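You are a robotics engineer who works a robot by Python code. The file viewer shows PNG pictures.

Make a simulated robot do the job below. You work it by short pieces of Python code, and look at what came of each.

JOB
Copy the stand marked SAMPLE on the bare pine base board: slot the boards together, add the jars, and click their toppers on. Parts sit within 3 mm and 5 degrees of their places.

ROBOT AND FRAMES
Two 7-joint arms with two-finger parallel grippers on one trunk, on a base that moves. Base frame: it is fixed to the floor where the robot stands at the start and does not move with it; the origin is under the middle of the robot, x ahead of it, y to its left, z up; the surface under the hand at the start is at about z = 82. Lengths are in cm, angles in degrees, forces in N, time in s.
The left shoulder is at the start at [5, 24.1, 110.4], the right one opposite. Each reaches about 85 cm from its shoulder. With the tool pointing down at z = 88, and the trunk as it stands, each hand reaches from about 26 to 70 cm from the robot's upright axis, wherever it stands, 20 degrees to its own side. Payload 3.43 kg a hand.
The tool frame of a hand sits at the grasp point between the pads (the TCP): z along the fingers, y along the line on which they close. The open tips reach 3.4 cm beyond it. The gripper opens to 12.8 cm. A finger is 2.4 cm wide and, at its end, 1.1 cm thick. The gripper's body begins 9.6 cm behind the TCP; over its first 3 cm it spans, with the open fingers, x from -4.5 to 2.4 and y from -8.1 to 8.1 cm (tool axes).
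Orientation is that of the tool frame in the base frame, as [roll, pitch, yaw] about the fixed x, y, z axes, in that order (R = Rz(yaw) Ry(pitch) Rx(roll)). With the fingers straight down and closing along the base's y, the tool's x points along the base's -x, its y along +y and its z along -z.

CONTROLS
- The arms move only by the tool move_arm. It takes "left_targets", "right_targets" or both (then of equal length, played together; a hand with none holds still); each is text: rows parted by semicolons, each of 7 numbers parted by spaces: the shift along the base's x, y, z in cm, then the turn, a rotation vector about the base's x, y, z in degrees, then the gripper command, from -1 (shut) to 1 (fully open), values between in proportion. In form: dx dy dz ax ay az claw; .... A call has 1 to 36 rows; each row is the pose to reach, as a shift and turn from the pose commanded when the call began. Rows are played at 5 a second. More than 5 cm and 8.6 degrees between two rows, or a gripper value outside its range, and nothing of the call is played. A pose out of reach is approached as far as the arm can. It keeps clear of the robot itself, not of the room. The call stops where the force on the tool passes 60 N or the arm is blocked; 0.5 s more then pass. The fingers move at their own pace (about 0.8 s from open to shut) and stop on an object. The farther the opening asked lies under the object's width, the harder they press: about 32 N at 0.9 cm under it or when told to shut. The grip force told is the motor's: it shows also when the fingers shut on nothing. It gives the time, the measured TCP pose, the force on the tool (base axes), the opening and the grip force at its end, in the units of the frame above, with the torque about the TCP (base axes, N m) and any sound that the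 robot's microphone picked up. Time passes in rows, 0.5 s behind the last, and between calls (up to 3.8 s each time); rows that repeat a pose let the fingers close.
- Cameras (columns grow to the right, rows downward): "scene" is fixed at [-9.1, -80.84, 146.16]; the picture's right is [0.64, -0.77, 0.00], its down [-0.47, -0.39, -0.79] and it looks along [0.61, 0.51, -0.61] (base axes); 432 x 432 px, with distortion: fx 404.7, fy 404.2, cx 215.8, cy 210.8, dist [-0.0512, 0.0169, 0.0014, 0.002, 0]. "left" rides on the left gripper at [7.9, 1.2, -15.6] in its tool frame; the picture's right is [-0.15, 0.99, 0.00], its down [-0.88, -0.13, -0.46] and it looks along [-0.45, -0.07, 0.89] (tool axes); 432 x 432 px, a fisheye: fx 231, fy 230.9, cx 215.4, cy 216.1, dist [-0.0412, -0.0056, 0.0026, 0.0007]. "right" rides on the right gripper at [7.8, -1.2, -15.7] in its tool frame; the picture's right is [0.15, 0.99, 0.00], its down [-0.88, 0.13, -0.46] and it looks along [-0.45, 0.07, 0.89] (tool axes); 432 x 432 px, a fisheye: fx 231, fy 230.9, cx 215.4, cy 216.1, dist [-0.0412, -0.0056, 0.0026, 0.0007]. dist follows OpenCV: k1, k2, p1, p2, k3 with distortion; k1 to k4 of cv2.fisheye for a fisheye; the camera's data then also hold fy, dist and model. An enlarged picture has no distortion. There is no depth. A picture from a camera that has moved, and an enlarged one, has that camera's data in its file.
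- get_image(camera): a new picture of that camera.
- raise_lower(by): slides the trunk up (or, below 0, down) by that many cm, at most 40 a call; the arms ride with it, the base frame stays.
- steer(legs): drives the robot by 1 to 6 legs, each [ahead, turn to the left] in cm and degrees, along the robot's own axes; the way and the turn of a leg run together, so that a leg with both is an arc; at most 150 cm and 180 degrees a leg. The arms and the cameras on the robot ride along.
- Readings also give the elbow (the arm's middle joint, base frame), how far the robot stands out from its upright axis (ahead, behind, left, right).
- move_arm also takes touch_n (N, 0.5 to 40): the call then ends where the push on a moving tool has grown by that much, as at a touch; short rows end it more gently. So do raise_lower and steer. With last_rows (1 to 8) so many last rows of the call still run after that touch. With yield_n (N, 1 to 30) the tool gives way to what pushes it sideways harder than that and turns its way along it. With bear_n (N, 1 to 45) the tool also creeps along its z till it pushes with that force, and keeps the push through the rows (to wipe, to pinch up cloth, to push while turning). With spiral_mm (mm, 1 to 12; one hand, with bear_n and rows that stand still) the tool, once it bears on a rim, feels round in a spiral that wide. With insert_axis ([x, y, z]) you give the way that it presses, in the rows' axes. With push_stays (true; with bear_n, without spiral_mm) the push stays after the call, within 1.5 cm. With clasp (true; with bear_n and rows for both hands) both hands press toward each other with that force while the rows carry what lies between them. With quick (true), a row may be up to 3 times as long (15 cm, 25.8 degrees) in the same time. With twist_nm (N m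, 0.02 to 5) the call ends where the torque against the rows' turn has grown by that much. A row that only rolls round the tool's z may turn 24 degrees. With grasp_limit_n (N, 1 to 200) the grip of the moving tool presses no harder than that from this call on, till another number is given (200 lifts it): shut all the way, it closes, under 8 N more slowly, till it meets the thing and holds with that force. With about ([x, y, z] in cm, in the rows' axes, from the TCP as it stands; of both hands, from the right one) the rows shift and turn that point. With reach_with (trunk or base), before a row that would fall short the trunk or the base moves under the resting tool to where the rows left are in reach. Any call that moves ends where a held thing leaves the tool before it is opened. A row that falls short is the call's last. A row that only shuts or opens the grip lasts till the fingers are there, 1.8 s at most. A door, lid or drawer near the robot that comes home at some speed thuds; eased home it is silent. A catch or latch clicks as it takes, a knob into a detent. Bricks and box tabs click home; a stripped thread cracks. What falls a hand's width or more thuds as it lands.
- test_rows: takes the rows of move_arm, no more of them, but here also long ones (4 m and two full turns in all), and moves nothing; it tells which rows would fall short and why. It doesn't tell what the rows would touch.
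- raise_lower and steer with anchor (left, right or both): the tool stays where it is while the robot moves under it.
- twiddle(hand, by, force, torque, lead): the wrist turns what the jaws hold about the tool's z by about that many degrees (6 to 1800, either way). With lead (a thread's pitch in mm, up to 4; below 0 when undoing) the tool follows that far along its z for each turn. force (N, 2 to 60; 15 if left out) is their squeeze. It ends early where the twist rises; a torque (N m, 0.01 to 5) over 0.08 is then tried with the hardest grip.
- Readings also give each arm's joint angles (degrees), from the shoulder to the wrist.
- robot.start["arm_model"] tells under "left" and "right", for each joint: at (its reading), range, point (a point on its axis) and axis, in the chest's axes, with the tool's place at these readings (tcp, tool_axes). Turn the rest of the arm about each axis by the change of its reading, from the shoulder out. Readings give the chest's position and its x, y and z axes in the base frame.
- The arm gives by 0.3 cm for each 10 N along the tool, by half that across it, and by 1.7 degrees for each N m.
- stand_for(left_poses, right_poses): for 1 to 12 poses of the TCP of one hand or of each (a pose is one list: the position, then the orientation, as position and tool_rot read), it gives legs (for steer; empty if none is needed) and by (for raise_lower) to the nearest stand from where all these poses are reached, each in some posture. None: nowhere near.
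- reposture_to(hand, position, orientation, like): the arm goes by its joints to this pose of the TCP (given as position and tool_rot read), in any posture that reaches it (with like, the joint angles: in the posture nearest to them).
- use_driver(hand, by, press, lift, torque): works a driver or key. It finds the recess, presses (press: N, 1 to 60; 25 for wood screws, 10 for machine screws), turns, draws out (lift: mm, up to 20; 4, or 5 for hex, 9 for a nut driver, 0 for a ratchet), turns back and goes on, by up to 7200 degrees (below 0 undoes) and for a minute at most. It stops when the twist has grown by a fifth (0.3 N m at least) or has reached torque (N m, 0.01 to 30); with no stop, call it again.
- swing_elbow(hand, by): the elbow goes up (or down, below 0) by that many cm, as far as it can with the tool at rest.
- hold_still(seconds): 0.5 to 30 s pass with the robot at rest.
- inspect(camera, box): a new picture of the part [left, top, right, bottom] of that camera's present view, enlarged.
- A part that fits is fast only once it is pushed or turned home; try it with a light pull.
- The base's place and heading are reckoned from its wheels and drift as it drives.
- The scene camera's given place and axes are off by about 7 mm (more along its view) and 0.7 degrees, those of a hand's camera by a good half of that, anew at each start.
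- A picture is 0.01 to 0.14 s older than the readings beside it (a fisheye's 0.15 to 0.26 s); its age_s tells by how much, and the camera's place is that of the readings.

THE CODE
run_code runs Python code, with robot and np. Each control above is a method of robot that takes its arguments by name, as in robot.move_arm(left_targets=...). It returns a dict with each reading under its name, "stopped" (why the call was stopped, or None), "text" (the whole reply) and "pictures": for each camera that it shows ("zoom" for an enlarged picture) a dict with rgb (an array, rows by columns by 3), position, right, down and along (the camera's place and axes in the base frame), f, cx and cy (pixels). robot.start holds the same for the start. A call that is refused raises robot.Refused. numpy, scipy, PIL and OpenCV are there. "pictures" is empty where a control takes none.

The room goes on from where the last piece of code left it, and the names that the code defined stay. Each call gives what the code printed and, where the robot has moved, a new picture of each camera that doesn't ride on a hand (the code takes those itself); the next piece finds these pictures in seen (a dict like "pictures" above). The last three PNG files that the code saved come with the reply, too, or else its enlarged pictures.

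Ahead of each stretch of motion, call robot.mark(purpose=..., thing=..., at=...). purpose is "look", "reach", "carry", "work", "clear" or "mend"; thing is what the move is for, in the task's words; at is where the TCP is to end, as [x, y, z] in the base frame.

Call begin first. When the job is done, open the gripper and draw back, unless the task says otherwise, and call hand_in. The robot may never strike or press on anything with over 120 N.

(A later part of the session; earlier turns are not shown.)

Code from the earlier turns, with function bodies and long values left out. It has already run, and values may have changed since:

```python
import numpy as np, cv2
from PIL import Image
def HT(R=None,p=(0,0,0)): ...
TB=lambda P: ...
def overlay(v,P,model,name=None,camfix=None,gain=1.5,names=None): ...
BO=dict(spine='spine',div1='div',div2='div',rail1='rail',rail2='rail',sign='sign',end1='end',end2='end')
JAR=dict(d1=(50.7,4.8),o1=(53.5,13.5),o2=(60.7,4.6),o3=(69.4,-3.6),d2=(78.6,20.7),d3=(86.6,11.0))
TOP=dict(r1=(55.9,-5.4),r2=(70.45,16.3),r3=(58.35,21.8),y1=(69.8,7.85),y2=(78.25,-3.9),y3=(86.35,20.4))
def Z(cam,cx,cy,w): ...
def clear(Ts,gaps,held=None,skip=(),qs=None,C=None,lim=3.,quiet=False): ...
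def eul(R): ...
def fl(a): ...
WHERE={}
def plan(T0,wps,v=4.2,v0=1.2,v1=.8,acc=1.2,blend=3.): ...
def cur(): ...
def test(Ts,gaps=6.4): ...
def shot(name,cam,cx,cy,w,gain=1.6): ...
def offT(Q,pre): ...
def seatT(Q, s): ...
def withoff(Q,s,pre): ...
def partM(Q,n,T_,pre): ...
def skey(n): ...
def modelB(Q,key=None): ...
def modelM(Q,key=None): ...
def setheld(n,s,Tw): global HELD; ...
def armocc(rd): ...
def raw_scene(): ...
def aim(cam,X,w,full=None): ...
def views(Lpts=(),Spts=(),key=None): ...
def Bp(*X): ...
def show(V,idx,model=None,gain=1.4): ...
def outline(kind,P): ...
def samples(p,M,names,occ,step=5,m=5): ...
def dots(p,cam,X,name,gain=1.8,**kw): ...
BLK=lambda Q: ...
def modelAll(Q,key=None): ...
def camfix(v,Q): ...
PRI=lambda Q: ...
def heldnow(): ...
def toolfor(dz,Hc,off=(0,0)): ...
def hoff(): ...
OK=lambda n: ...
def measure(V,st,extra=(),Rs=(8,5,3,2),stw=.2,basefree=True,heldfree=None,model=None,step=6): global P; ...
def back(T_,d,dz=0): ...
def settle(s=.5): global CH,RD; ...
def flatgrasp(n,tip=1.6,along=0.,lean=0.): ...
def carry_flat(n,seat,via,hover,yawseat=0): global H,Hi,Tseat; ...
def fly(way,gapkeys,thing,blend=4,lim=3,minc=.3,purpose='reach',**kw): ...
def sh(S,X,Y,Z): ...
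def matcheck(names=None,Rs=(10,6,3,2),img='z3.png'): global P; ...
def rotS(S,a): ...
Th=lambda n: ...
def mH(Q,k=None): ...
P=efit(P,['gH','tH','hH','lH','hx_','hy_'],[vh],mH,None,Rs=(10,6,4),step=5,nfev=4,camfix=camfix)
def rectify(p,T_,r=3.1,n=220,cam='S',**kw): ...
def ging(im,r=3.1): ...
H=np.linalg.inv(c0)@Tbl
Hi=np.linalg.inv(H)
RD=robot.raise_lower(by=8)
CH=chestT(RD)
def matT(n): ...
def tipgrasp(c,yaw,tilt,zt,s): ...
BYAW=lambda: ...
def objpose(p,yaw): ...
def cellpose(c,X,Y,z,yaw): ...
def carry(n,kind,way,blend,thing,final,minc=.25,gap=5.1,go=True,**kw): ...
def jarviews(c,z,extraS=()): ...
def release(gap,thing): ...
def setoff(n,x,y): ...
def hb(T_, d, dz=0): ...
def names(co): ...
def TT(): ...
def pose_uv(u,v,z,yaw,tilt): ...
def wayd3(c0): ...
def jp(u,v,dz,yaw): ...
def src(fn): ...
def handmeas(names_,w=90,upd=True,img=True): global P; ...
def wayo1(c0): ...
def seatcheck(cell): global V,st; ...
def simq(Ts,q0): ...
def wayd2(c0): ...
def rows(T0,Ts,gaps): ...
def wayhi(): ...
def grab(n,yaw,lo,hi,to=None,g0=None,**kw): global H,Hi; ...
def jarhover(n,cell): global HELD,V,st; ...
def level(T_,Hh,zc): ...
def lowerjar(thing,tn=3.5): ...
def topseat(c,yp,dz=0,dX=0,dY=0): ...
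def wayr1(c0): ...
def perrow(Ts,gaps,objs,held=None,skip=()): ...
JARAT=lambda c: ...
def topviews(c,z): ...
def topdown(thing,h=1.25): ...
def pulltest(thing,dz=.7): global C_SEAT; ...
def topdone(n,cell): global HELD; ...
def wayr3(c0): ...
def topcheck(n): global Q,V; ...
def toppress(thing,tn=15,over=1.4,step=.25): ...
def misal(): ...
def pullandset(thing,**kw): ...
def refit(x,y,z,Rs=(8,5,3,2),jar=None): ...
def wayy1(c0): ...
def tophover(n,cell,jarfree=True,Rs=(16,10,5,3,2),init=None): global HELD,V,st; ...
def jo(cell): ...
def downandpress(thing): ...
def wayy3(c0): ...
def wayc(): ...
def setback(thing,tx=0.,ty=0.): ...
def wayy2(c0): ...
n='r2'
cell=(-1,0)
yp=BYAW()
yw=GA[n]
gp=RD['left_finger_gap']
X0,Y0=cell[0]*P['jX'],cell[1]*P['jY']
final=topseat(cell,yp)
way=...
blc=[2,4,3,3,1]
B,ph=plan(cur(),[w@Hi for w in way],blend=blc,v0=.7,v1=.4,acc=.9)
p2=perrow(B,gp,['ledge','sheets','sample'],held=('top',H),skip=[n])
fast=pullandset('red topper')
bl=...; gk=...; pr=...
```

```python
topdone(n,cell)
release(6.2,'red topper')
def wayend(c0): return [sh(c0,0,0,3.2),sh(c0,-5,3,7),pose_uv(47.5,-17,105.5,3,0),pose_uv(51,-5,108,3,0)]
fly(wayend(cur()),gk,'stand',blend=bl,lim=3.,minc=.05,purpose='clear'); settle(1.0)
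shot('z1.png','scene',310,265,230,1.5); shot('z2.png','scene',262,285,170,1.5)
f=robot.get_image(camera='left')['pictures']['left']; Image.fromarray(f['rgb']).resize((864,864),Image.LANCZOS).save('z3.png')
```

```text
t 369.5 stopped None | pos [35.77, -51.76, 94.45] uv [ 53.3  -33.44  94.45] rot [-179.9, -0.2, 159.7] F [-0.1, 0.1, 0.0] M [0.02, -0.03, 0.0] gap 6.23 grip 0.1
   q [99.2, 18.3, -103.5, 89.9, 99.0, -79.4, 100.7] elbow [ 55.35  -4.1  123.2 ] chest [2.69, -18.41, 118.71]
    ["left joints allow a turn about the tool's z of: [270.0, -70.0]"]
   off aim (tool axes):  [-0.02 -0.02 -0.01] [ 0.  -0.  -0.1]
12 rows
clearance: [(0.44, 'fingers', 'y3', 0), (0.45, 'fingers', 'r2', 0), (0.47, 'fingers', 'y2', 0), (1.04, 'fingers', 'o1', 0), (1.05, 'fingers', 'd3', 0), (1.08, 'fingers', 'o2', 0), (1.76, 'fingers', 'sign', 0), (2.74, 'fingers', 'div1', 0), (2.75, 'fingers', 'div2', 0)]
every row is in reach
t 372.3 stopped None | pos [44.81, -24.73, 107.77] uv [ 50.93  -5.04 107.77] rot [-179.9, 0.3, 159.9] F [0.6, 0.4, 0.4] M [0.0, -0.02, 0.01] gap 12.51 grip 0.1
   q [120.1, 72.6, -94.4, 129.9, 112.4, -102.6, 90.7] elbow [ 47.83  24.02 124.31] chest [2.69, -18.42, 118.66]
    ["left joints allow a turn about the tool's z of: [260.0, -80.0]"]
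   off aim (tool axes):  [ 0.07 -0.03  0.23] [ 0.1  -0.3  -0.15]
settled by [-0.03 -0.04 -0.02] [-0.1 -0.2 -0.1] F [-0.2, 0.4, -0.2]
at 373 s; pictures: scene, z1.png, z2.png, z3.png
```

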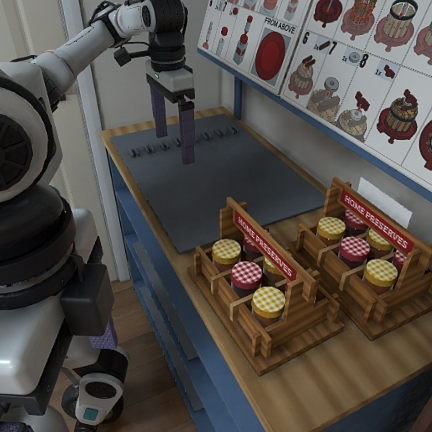

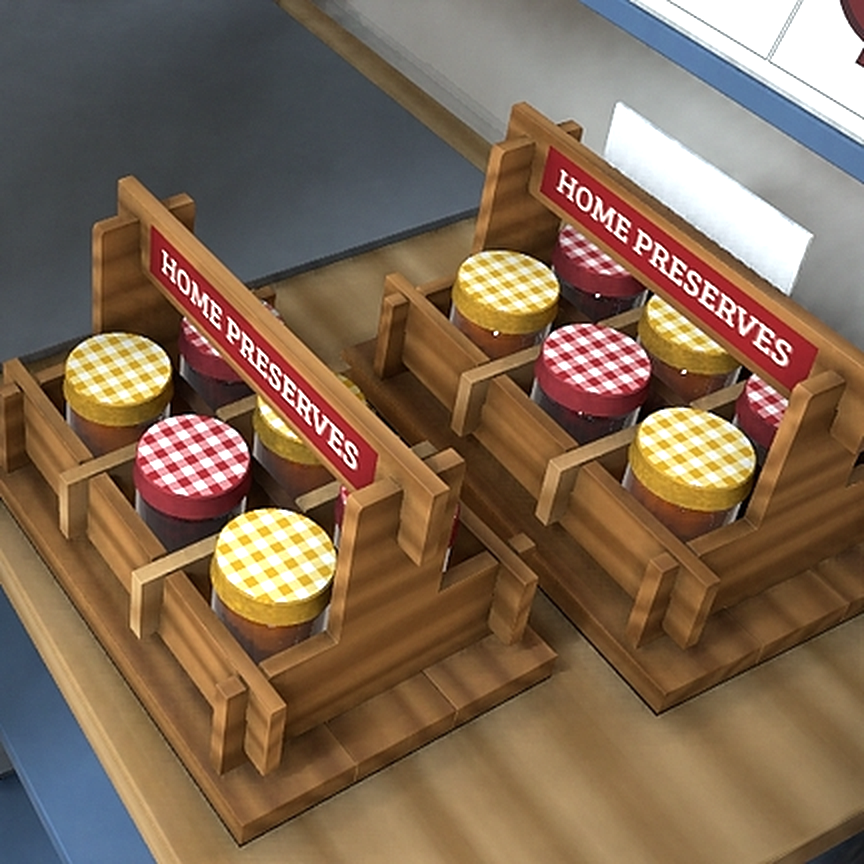

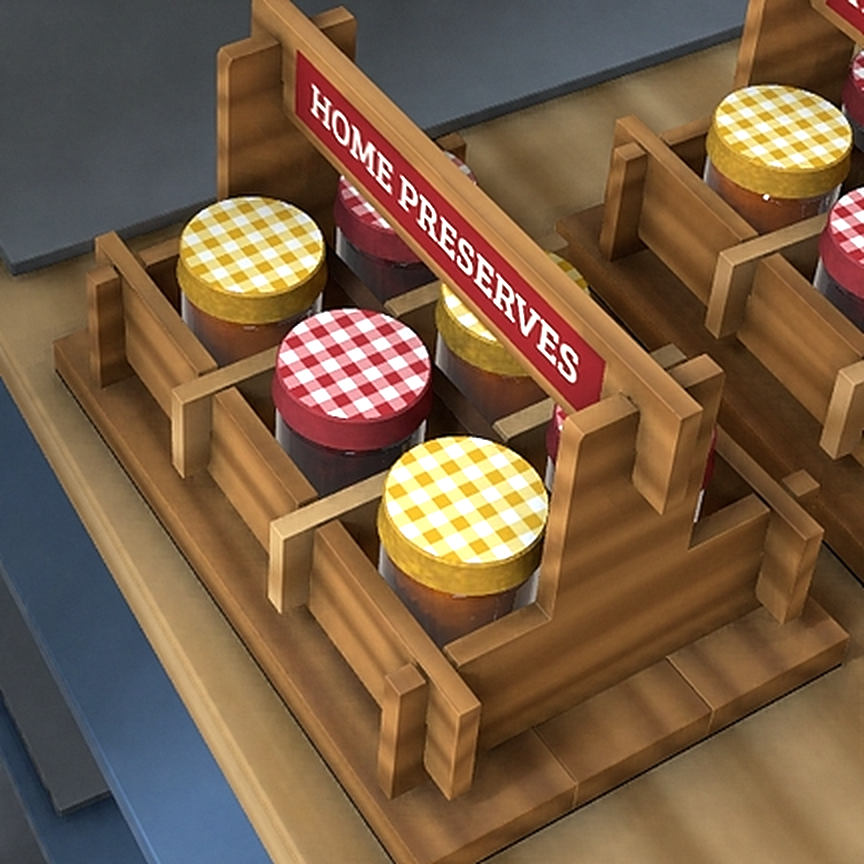

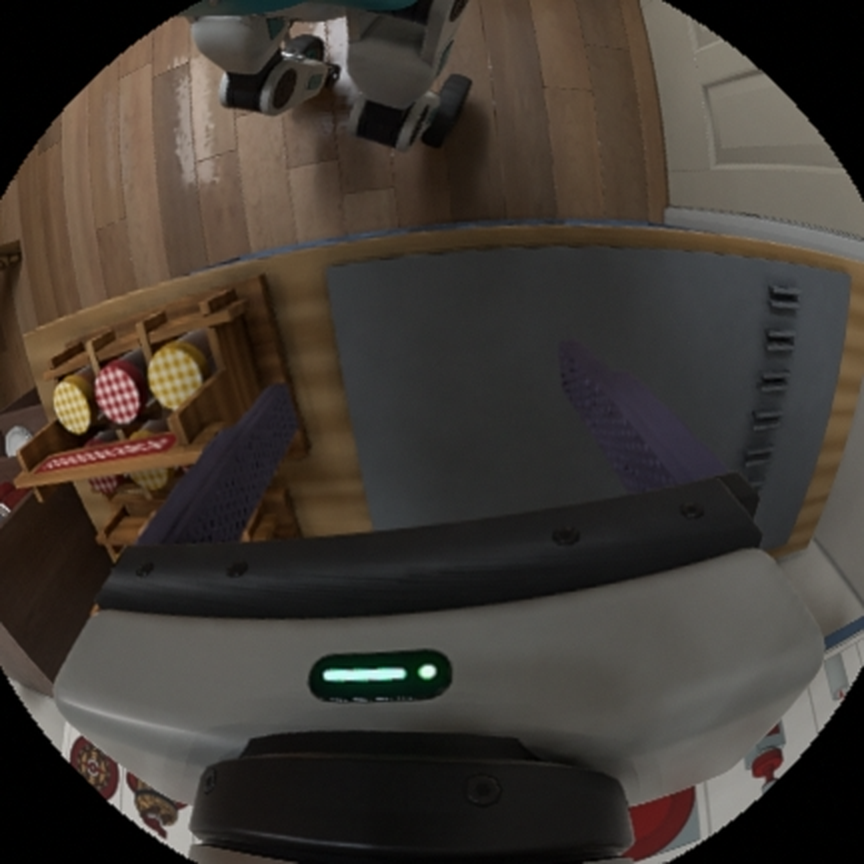

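```python
Lp=[(Bp(-4,7,7),72),(Bp(-4,-6,7),72),(Bp(-8,11,2),72),(Bp(2,-3,11),72),(Bp(-8,-5,3),72)]
Sp=[(Bp(x,y,z),72) for x,y,z in [(-4,7,7),(-4,0,7),(-4,-7,7),(0,9,13),(0,0,12),(0,-9,13),(-7,11,2),(-8,-2,2),(-8,-12,2),(0,-13,2),(7,-12,3),(3,4,8)]]
V,st=views(Lp,Sp)
Pk=dict(P)
ex=['o_'+n_+k for n_ in list(JAR)+list(TOP) for k in 'xy']+['o_'+n_+'z' for n_ in TOP]+['o_'+n_+k for n_ in BO for k in 'xyzc']
import io,contextlib
buf=io.StringIO()
with contextlib.redirect_stdout(buf): measure(V,st,extra=ex,Rs=(6,4,3,2),step=4)
print(buf.getvalue().split('\n')[0])
for n_ in list(BO)+list(JAR)+list(TOP): print('%-6s %-8s'%(n_,WHERE[n_]),[round(float(P.get('o_'+n_+k,0)),2) for k in 'xyzabc'])
print('base',P['bxx'],P['byy'],P['ba'])
ims=[]
for c,i in (((-1,1),5),((-1,0),6),((-1,-1),7)):
    im=rectify(V[i]['p'],TB(P)@HT(None,(c[0]*P['jX'],c[1]*P['jY'],P['zTo']+P['hTo']))); print(c,'gingham',ging(im))
overlay(dict(p=Z('scene',268,285,190),cam='S',occ={}),P,modelB,'z1.png',camfix,gain=1.4)
show(V,[0]) if False else None
shot('z2.png','scene',365,240,130,1.3);
```

```text
views: [(1329, 0.33), (1439, 0.34), (836, 0.32), (1084, 0.27), (1069, 0.32), (958, 0.25), (1034, 0.25), (977, 0.27), (626, 0.21), (949, 0.27), (1322, 0.27), (808, 0.22), (1005, 0.28), (805, 0.34), (690, 0.28), (1019, 0.27), (888, 0.27)]
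spine  spine    [-0.1, -0.08, -0.0, 0.0, 0.0, 0.1]
div1   divL     [-0.06, -0.04, -0.04, 0.0, 0.0, -0.07]
div2   divR     [-0.03, -0.04, -0.04, 0.0, 0.0, -0.11]
rail1  railF    [-0.04, -0.0, -0.01, 0.0, 0.0, 0.04]
rail2  railB    [-0.01, -0.02, -0.05, 0.0, 0.0, -0.01]
sign   sign     [-0.03, -0.04, -0.05, 0.0, 0.0, -0.01]
end1   endR     [0.0, 0.01, 0.0, 0.2, -0.07, -0.02]
end2   endL     [-0.02, -0.02, 0.03, 0.09, 0.0, 0.06]
d1     (1, -1)  [-0.11, 0.01, 0.0, 0.0, 0.0, 0.0]
o1     (-1, 1)  [-0.0, 0.02, 0.0, 0.0, 0.0, 0.0]
o2     (-1, -1) [-0.04, 0.04, 0.0, 0.0, 0.0, 0.0]
o3     (1, 0)   [0.06, 0.03, 0.0, 0.0, 0.0, 0.0]
d2     (1, 1)   [-0.04, -0.06, 0.0, 0.0, 0.0, 0.0]
d3     (-1, 0)  [0.03, -0.01, 0.0, 0.0, 0.0, 0.0]
r1     (1, 1)   [-0.06, -0.08, 0.0, 0.0, 0.0, 0.0]
r2     (-1, 0)  [0.03, -0.01, 0.02, 0.0, 0.0, 0.0]
r3     (1, -1)  [-0.11, 0.05, 0.04, 0.0, 0.0, 0.0]
y1     (1, 0)   [0.05, 0.01, 0.03, 0.0, 0.0, 0.0]
y2     (-1, -1) [-0.04, 0.04, 0.01, 0.0, 0.0, 0.0]
y3     (-1, 1)  [-0.0, 0.01, 0.03, 0.0, 0.0, 0.0]
base 39.10772211945803 -53.01738457127657 -20.18248722497411
(-1, 1) gingham 0.0
(-1, 0) gingham 0.0
(-1, -1) gingham -0.5
at 373 s; pictures: z1.png, z2.png
```

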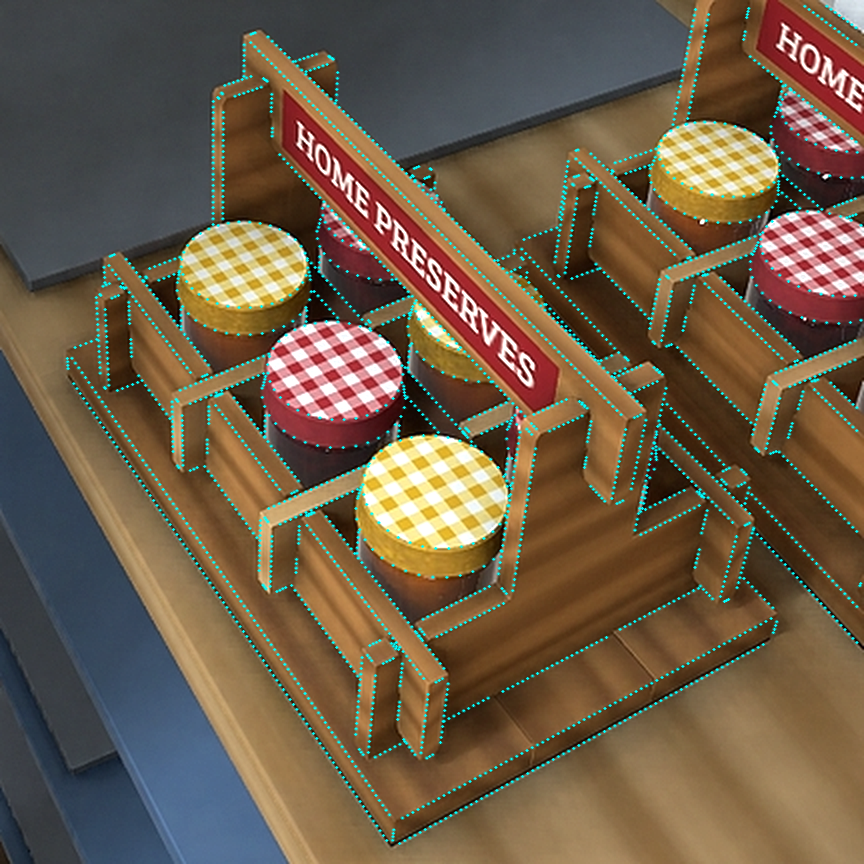

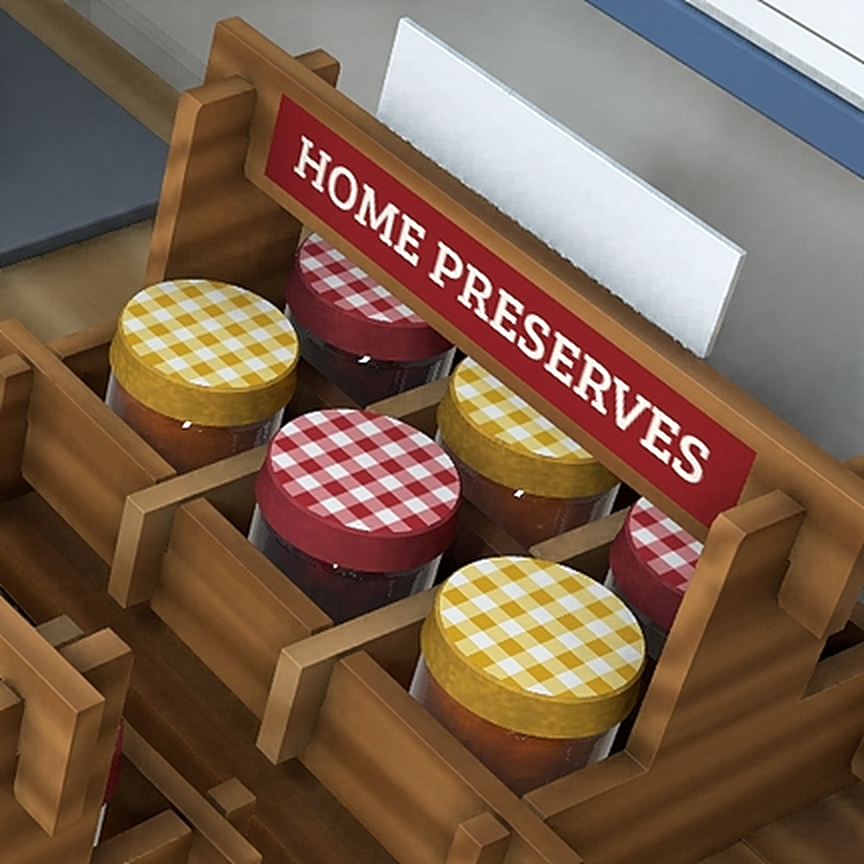

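Request:
hand_in()

```text
Handed in.
```

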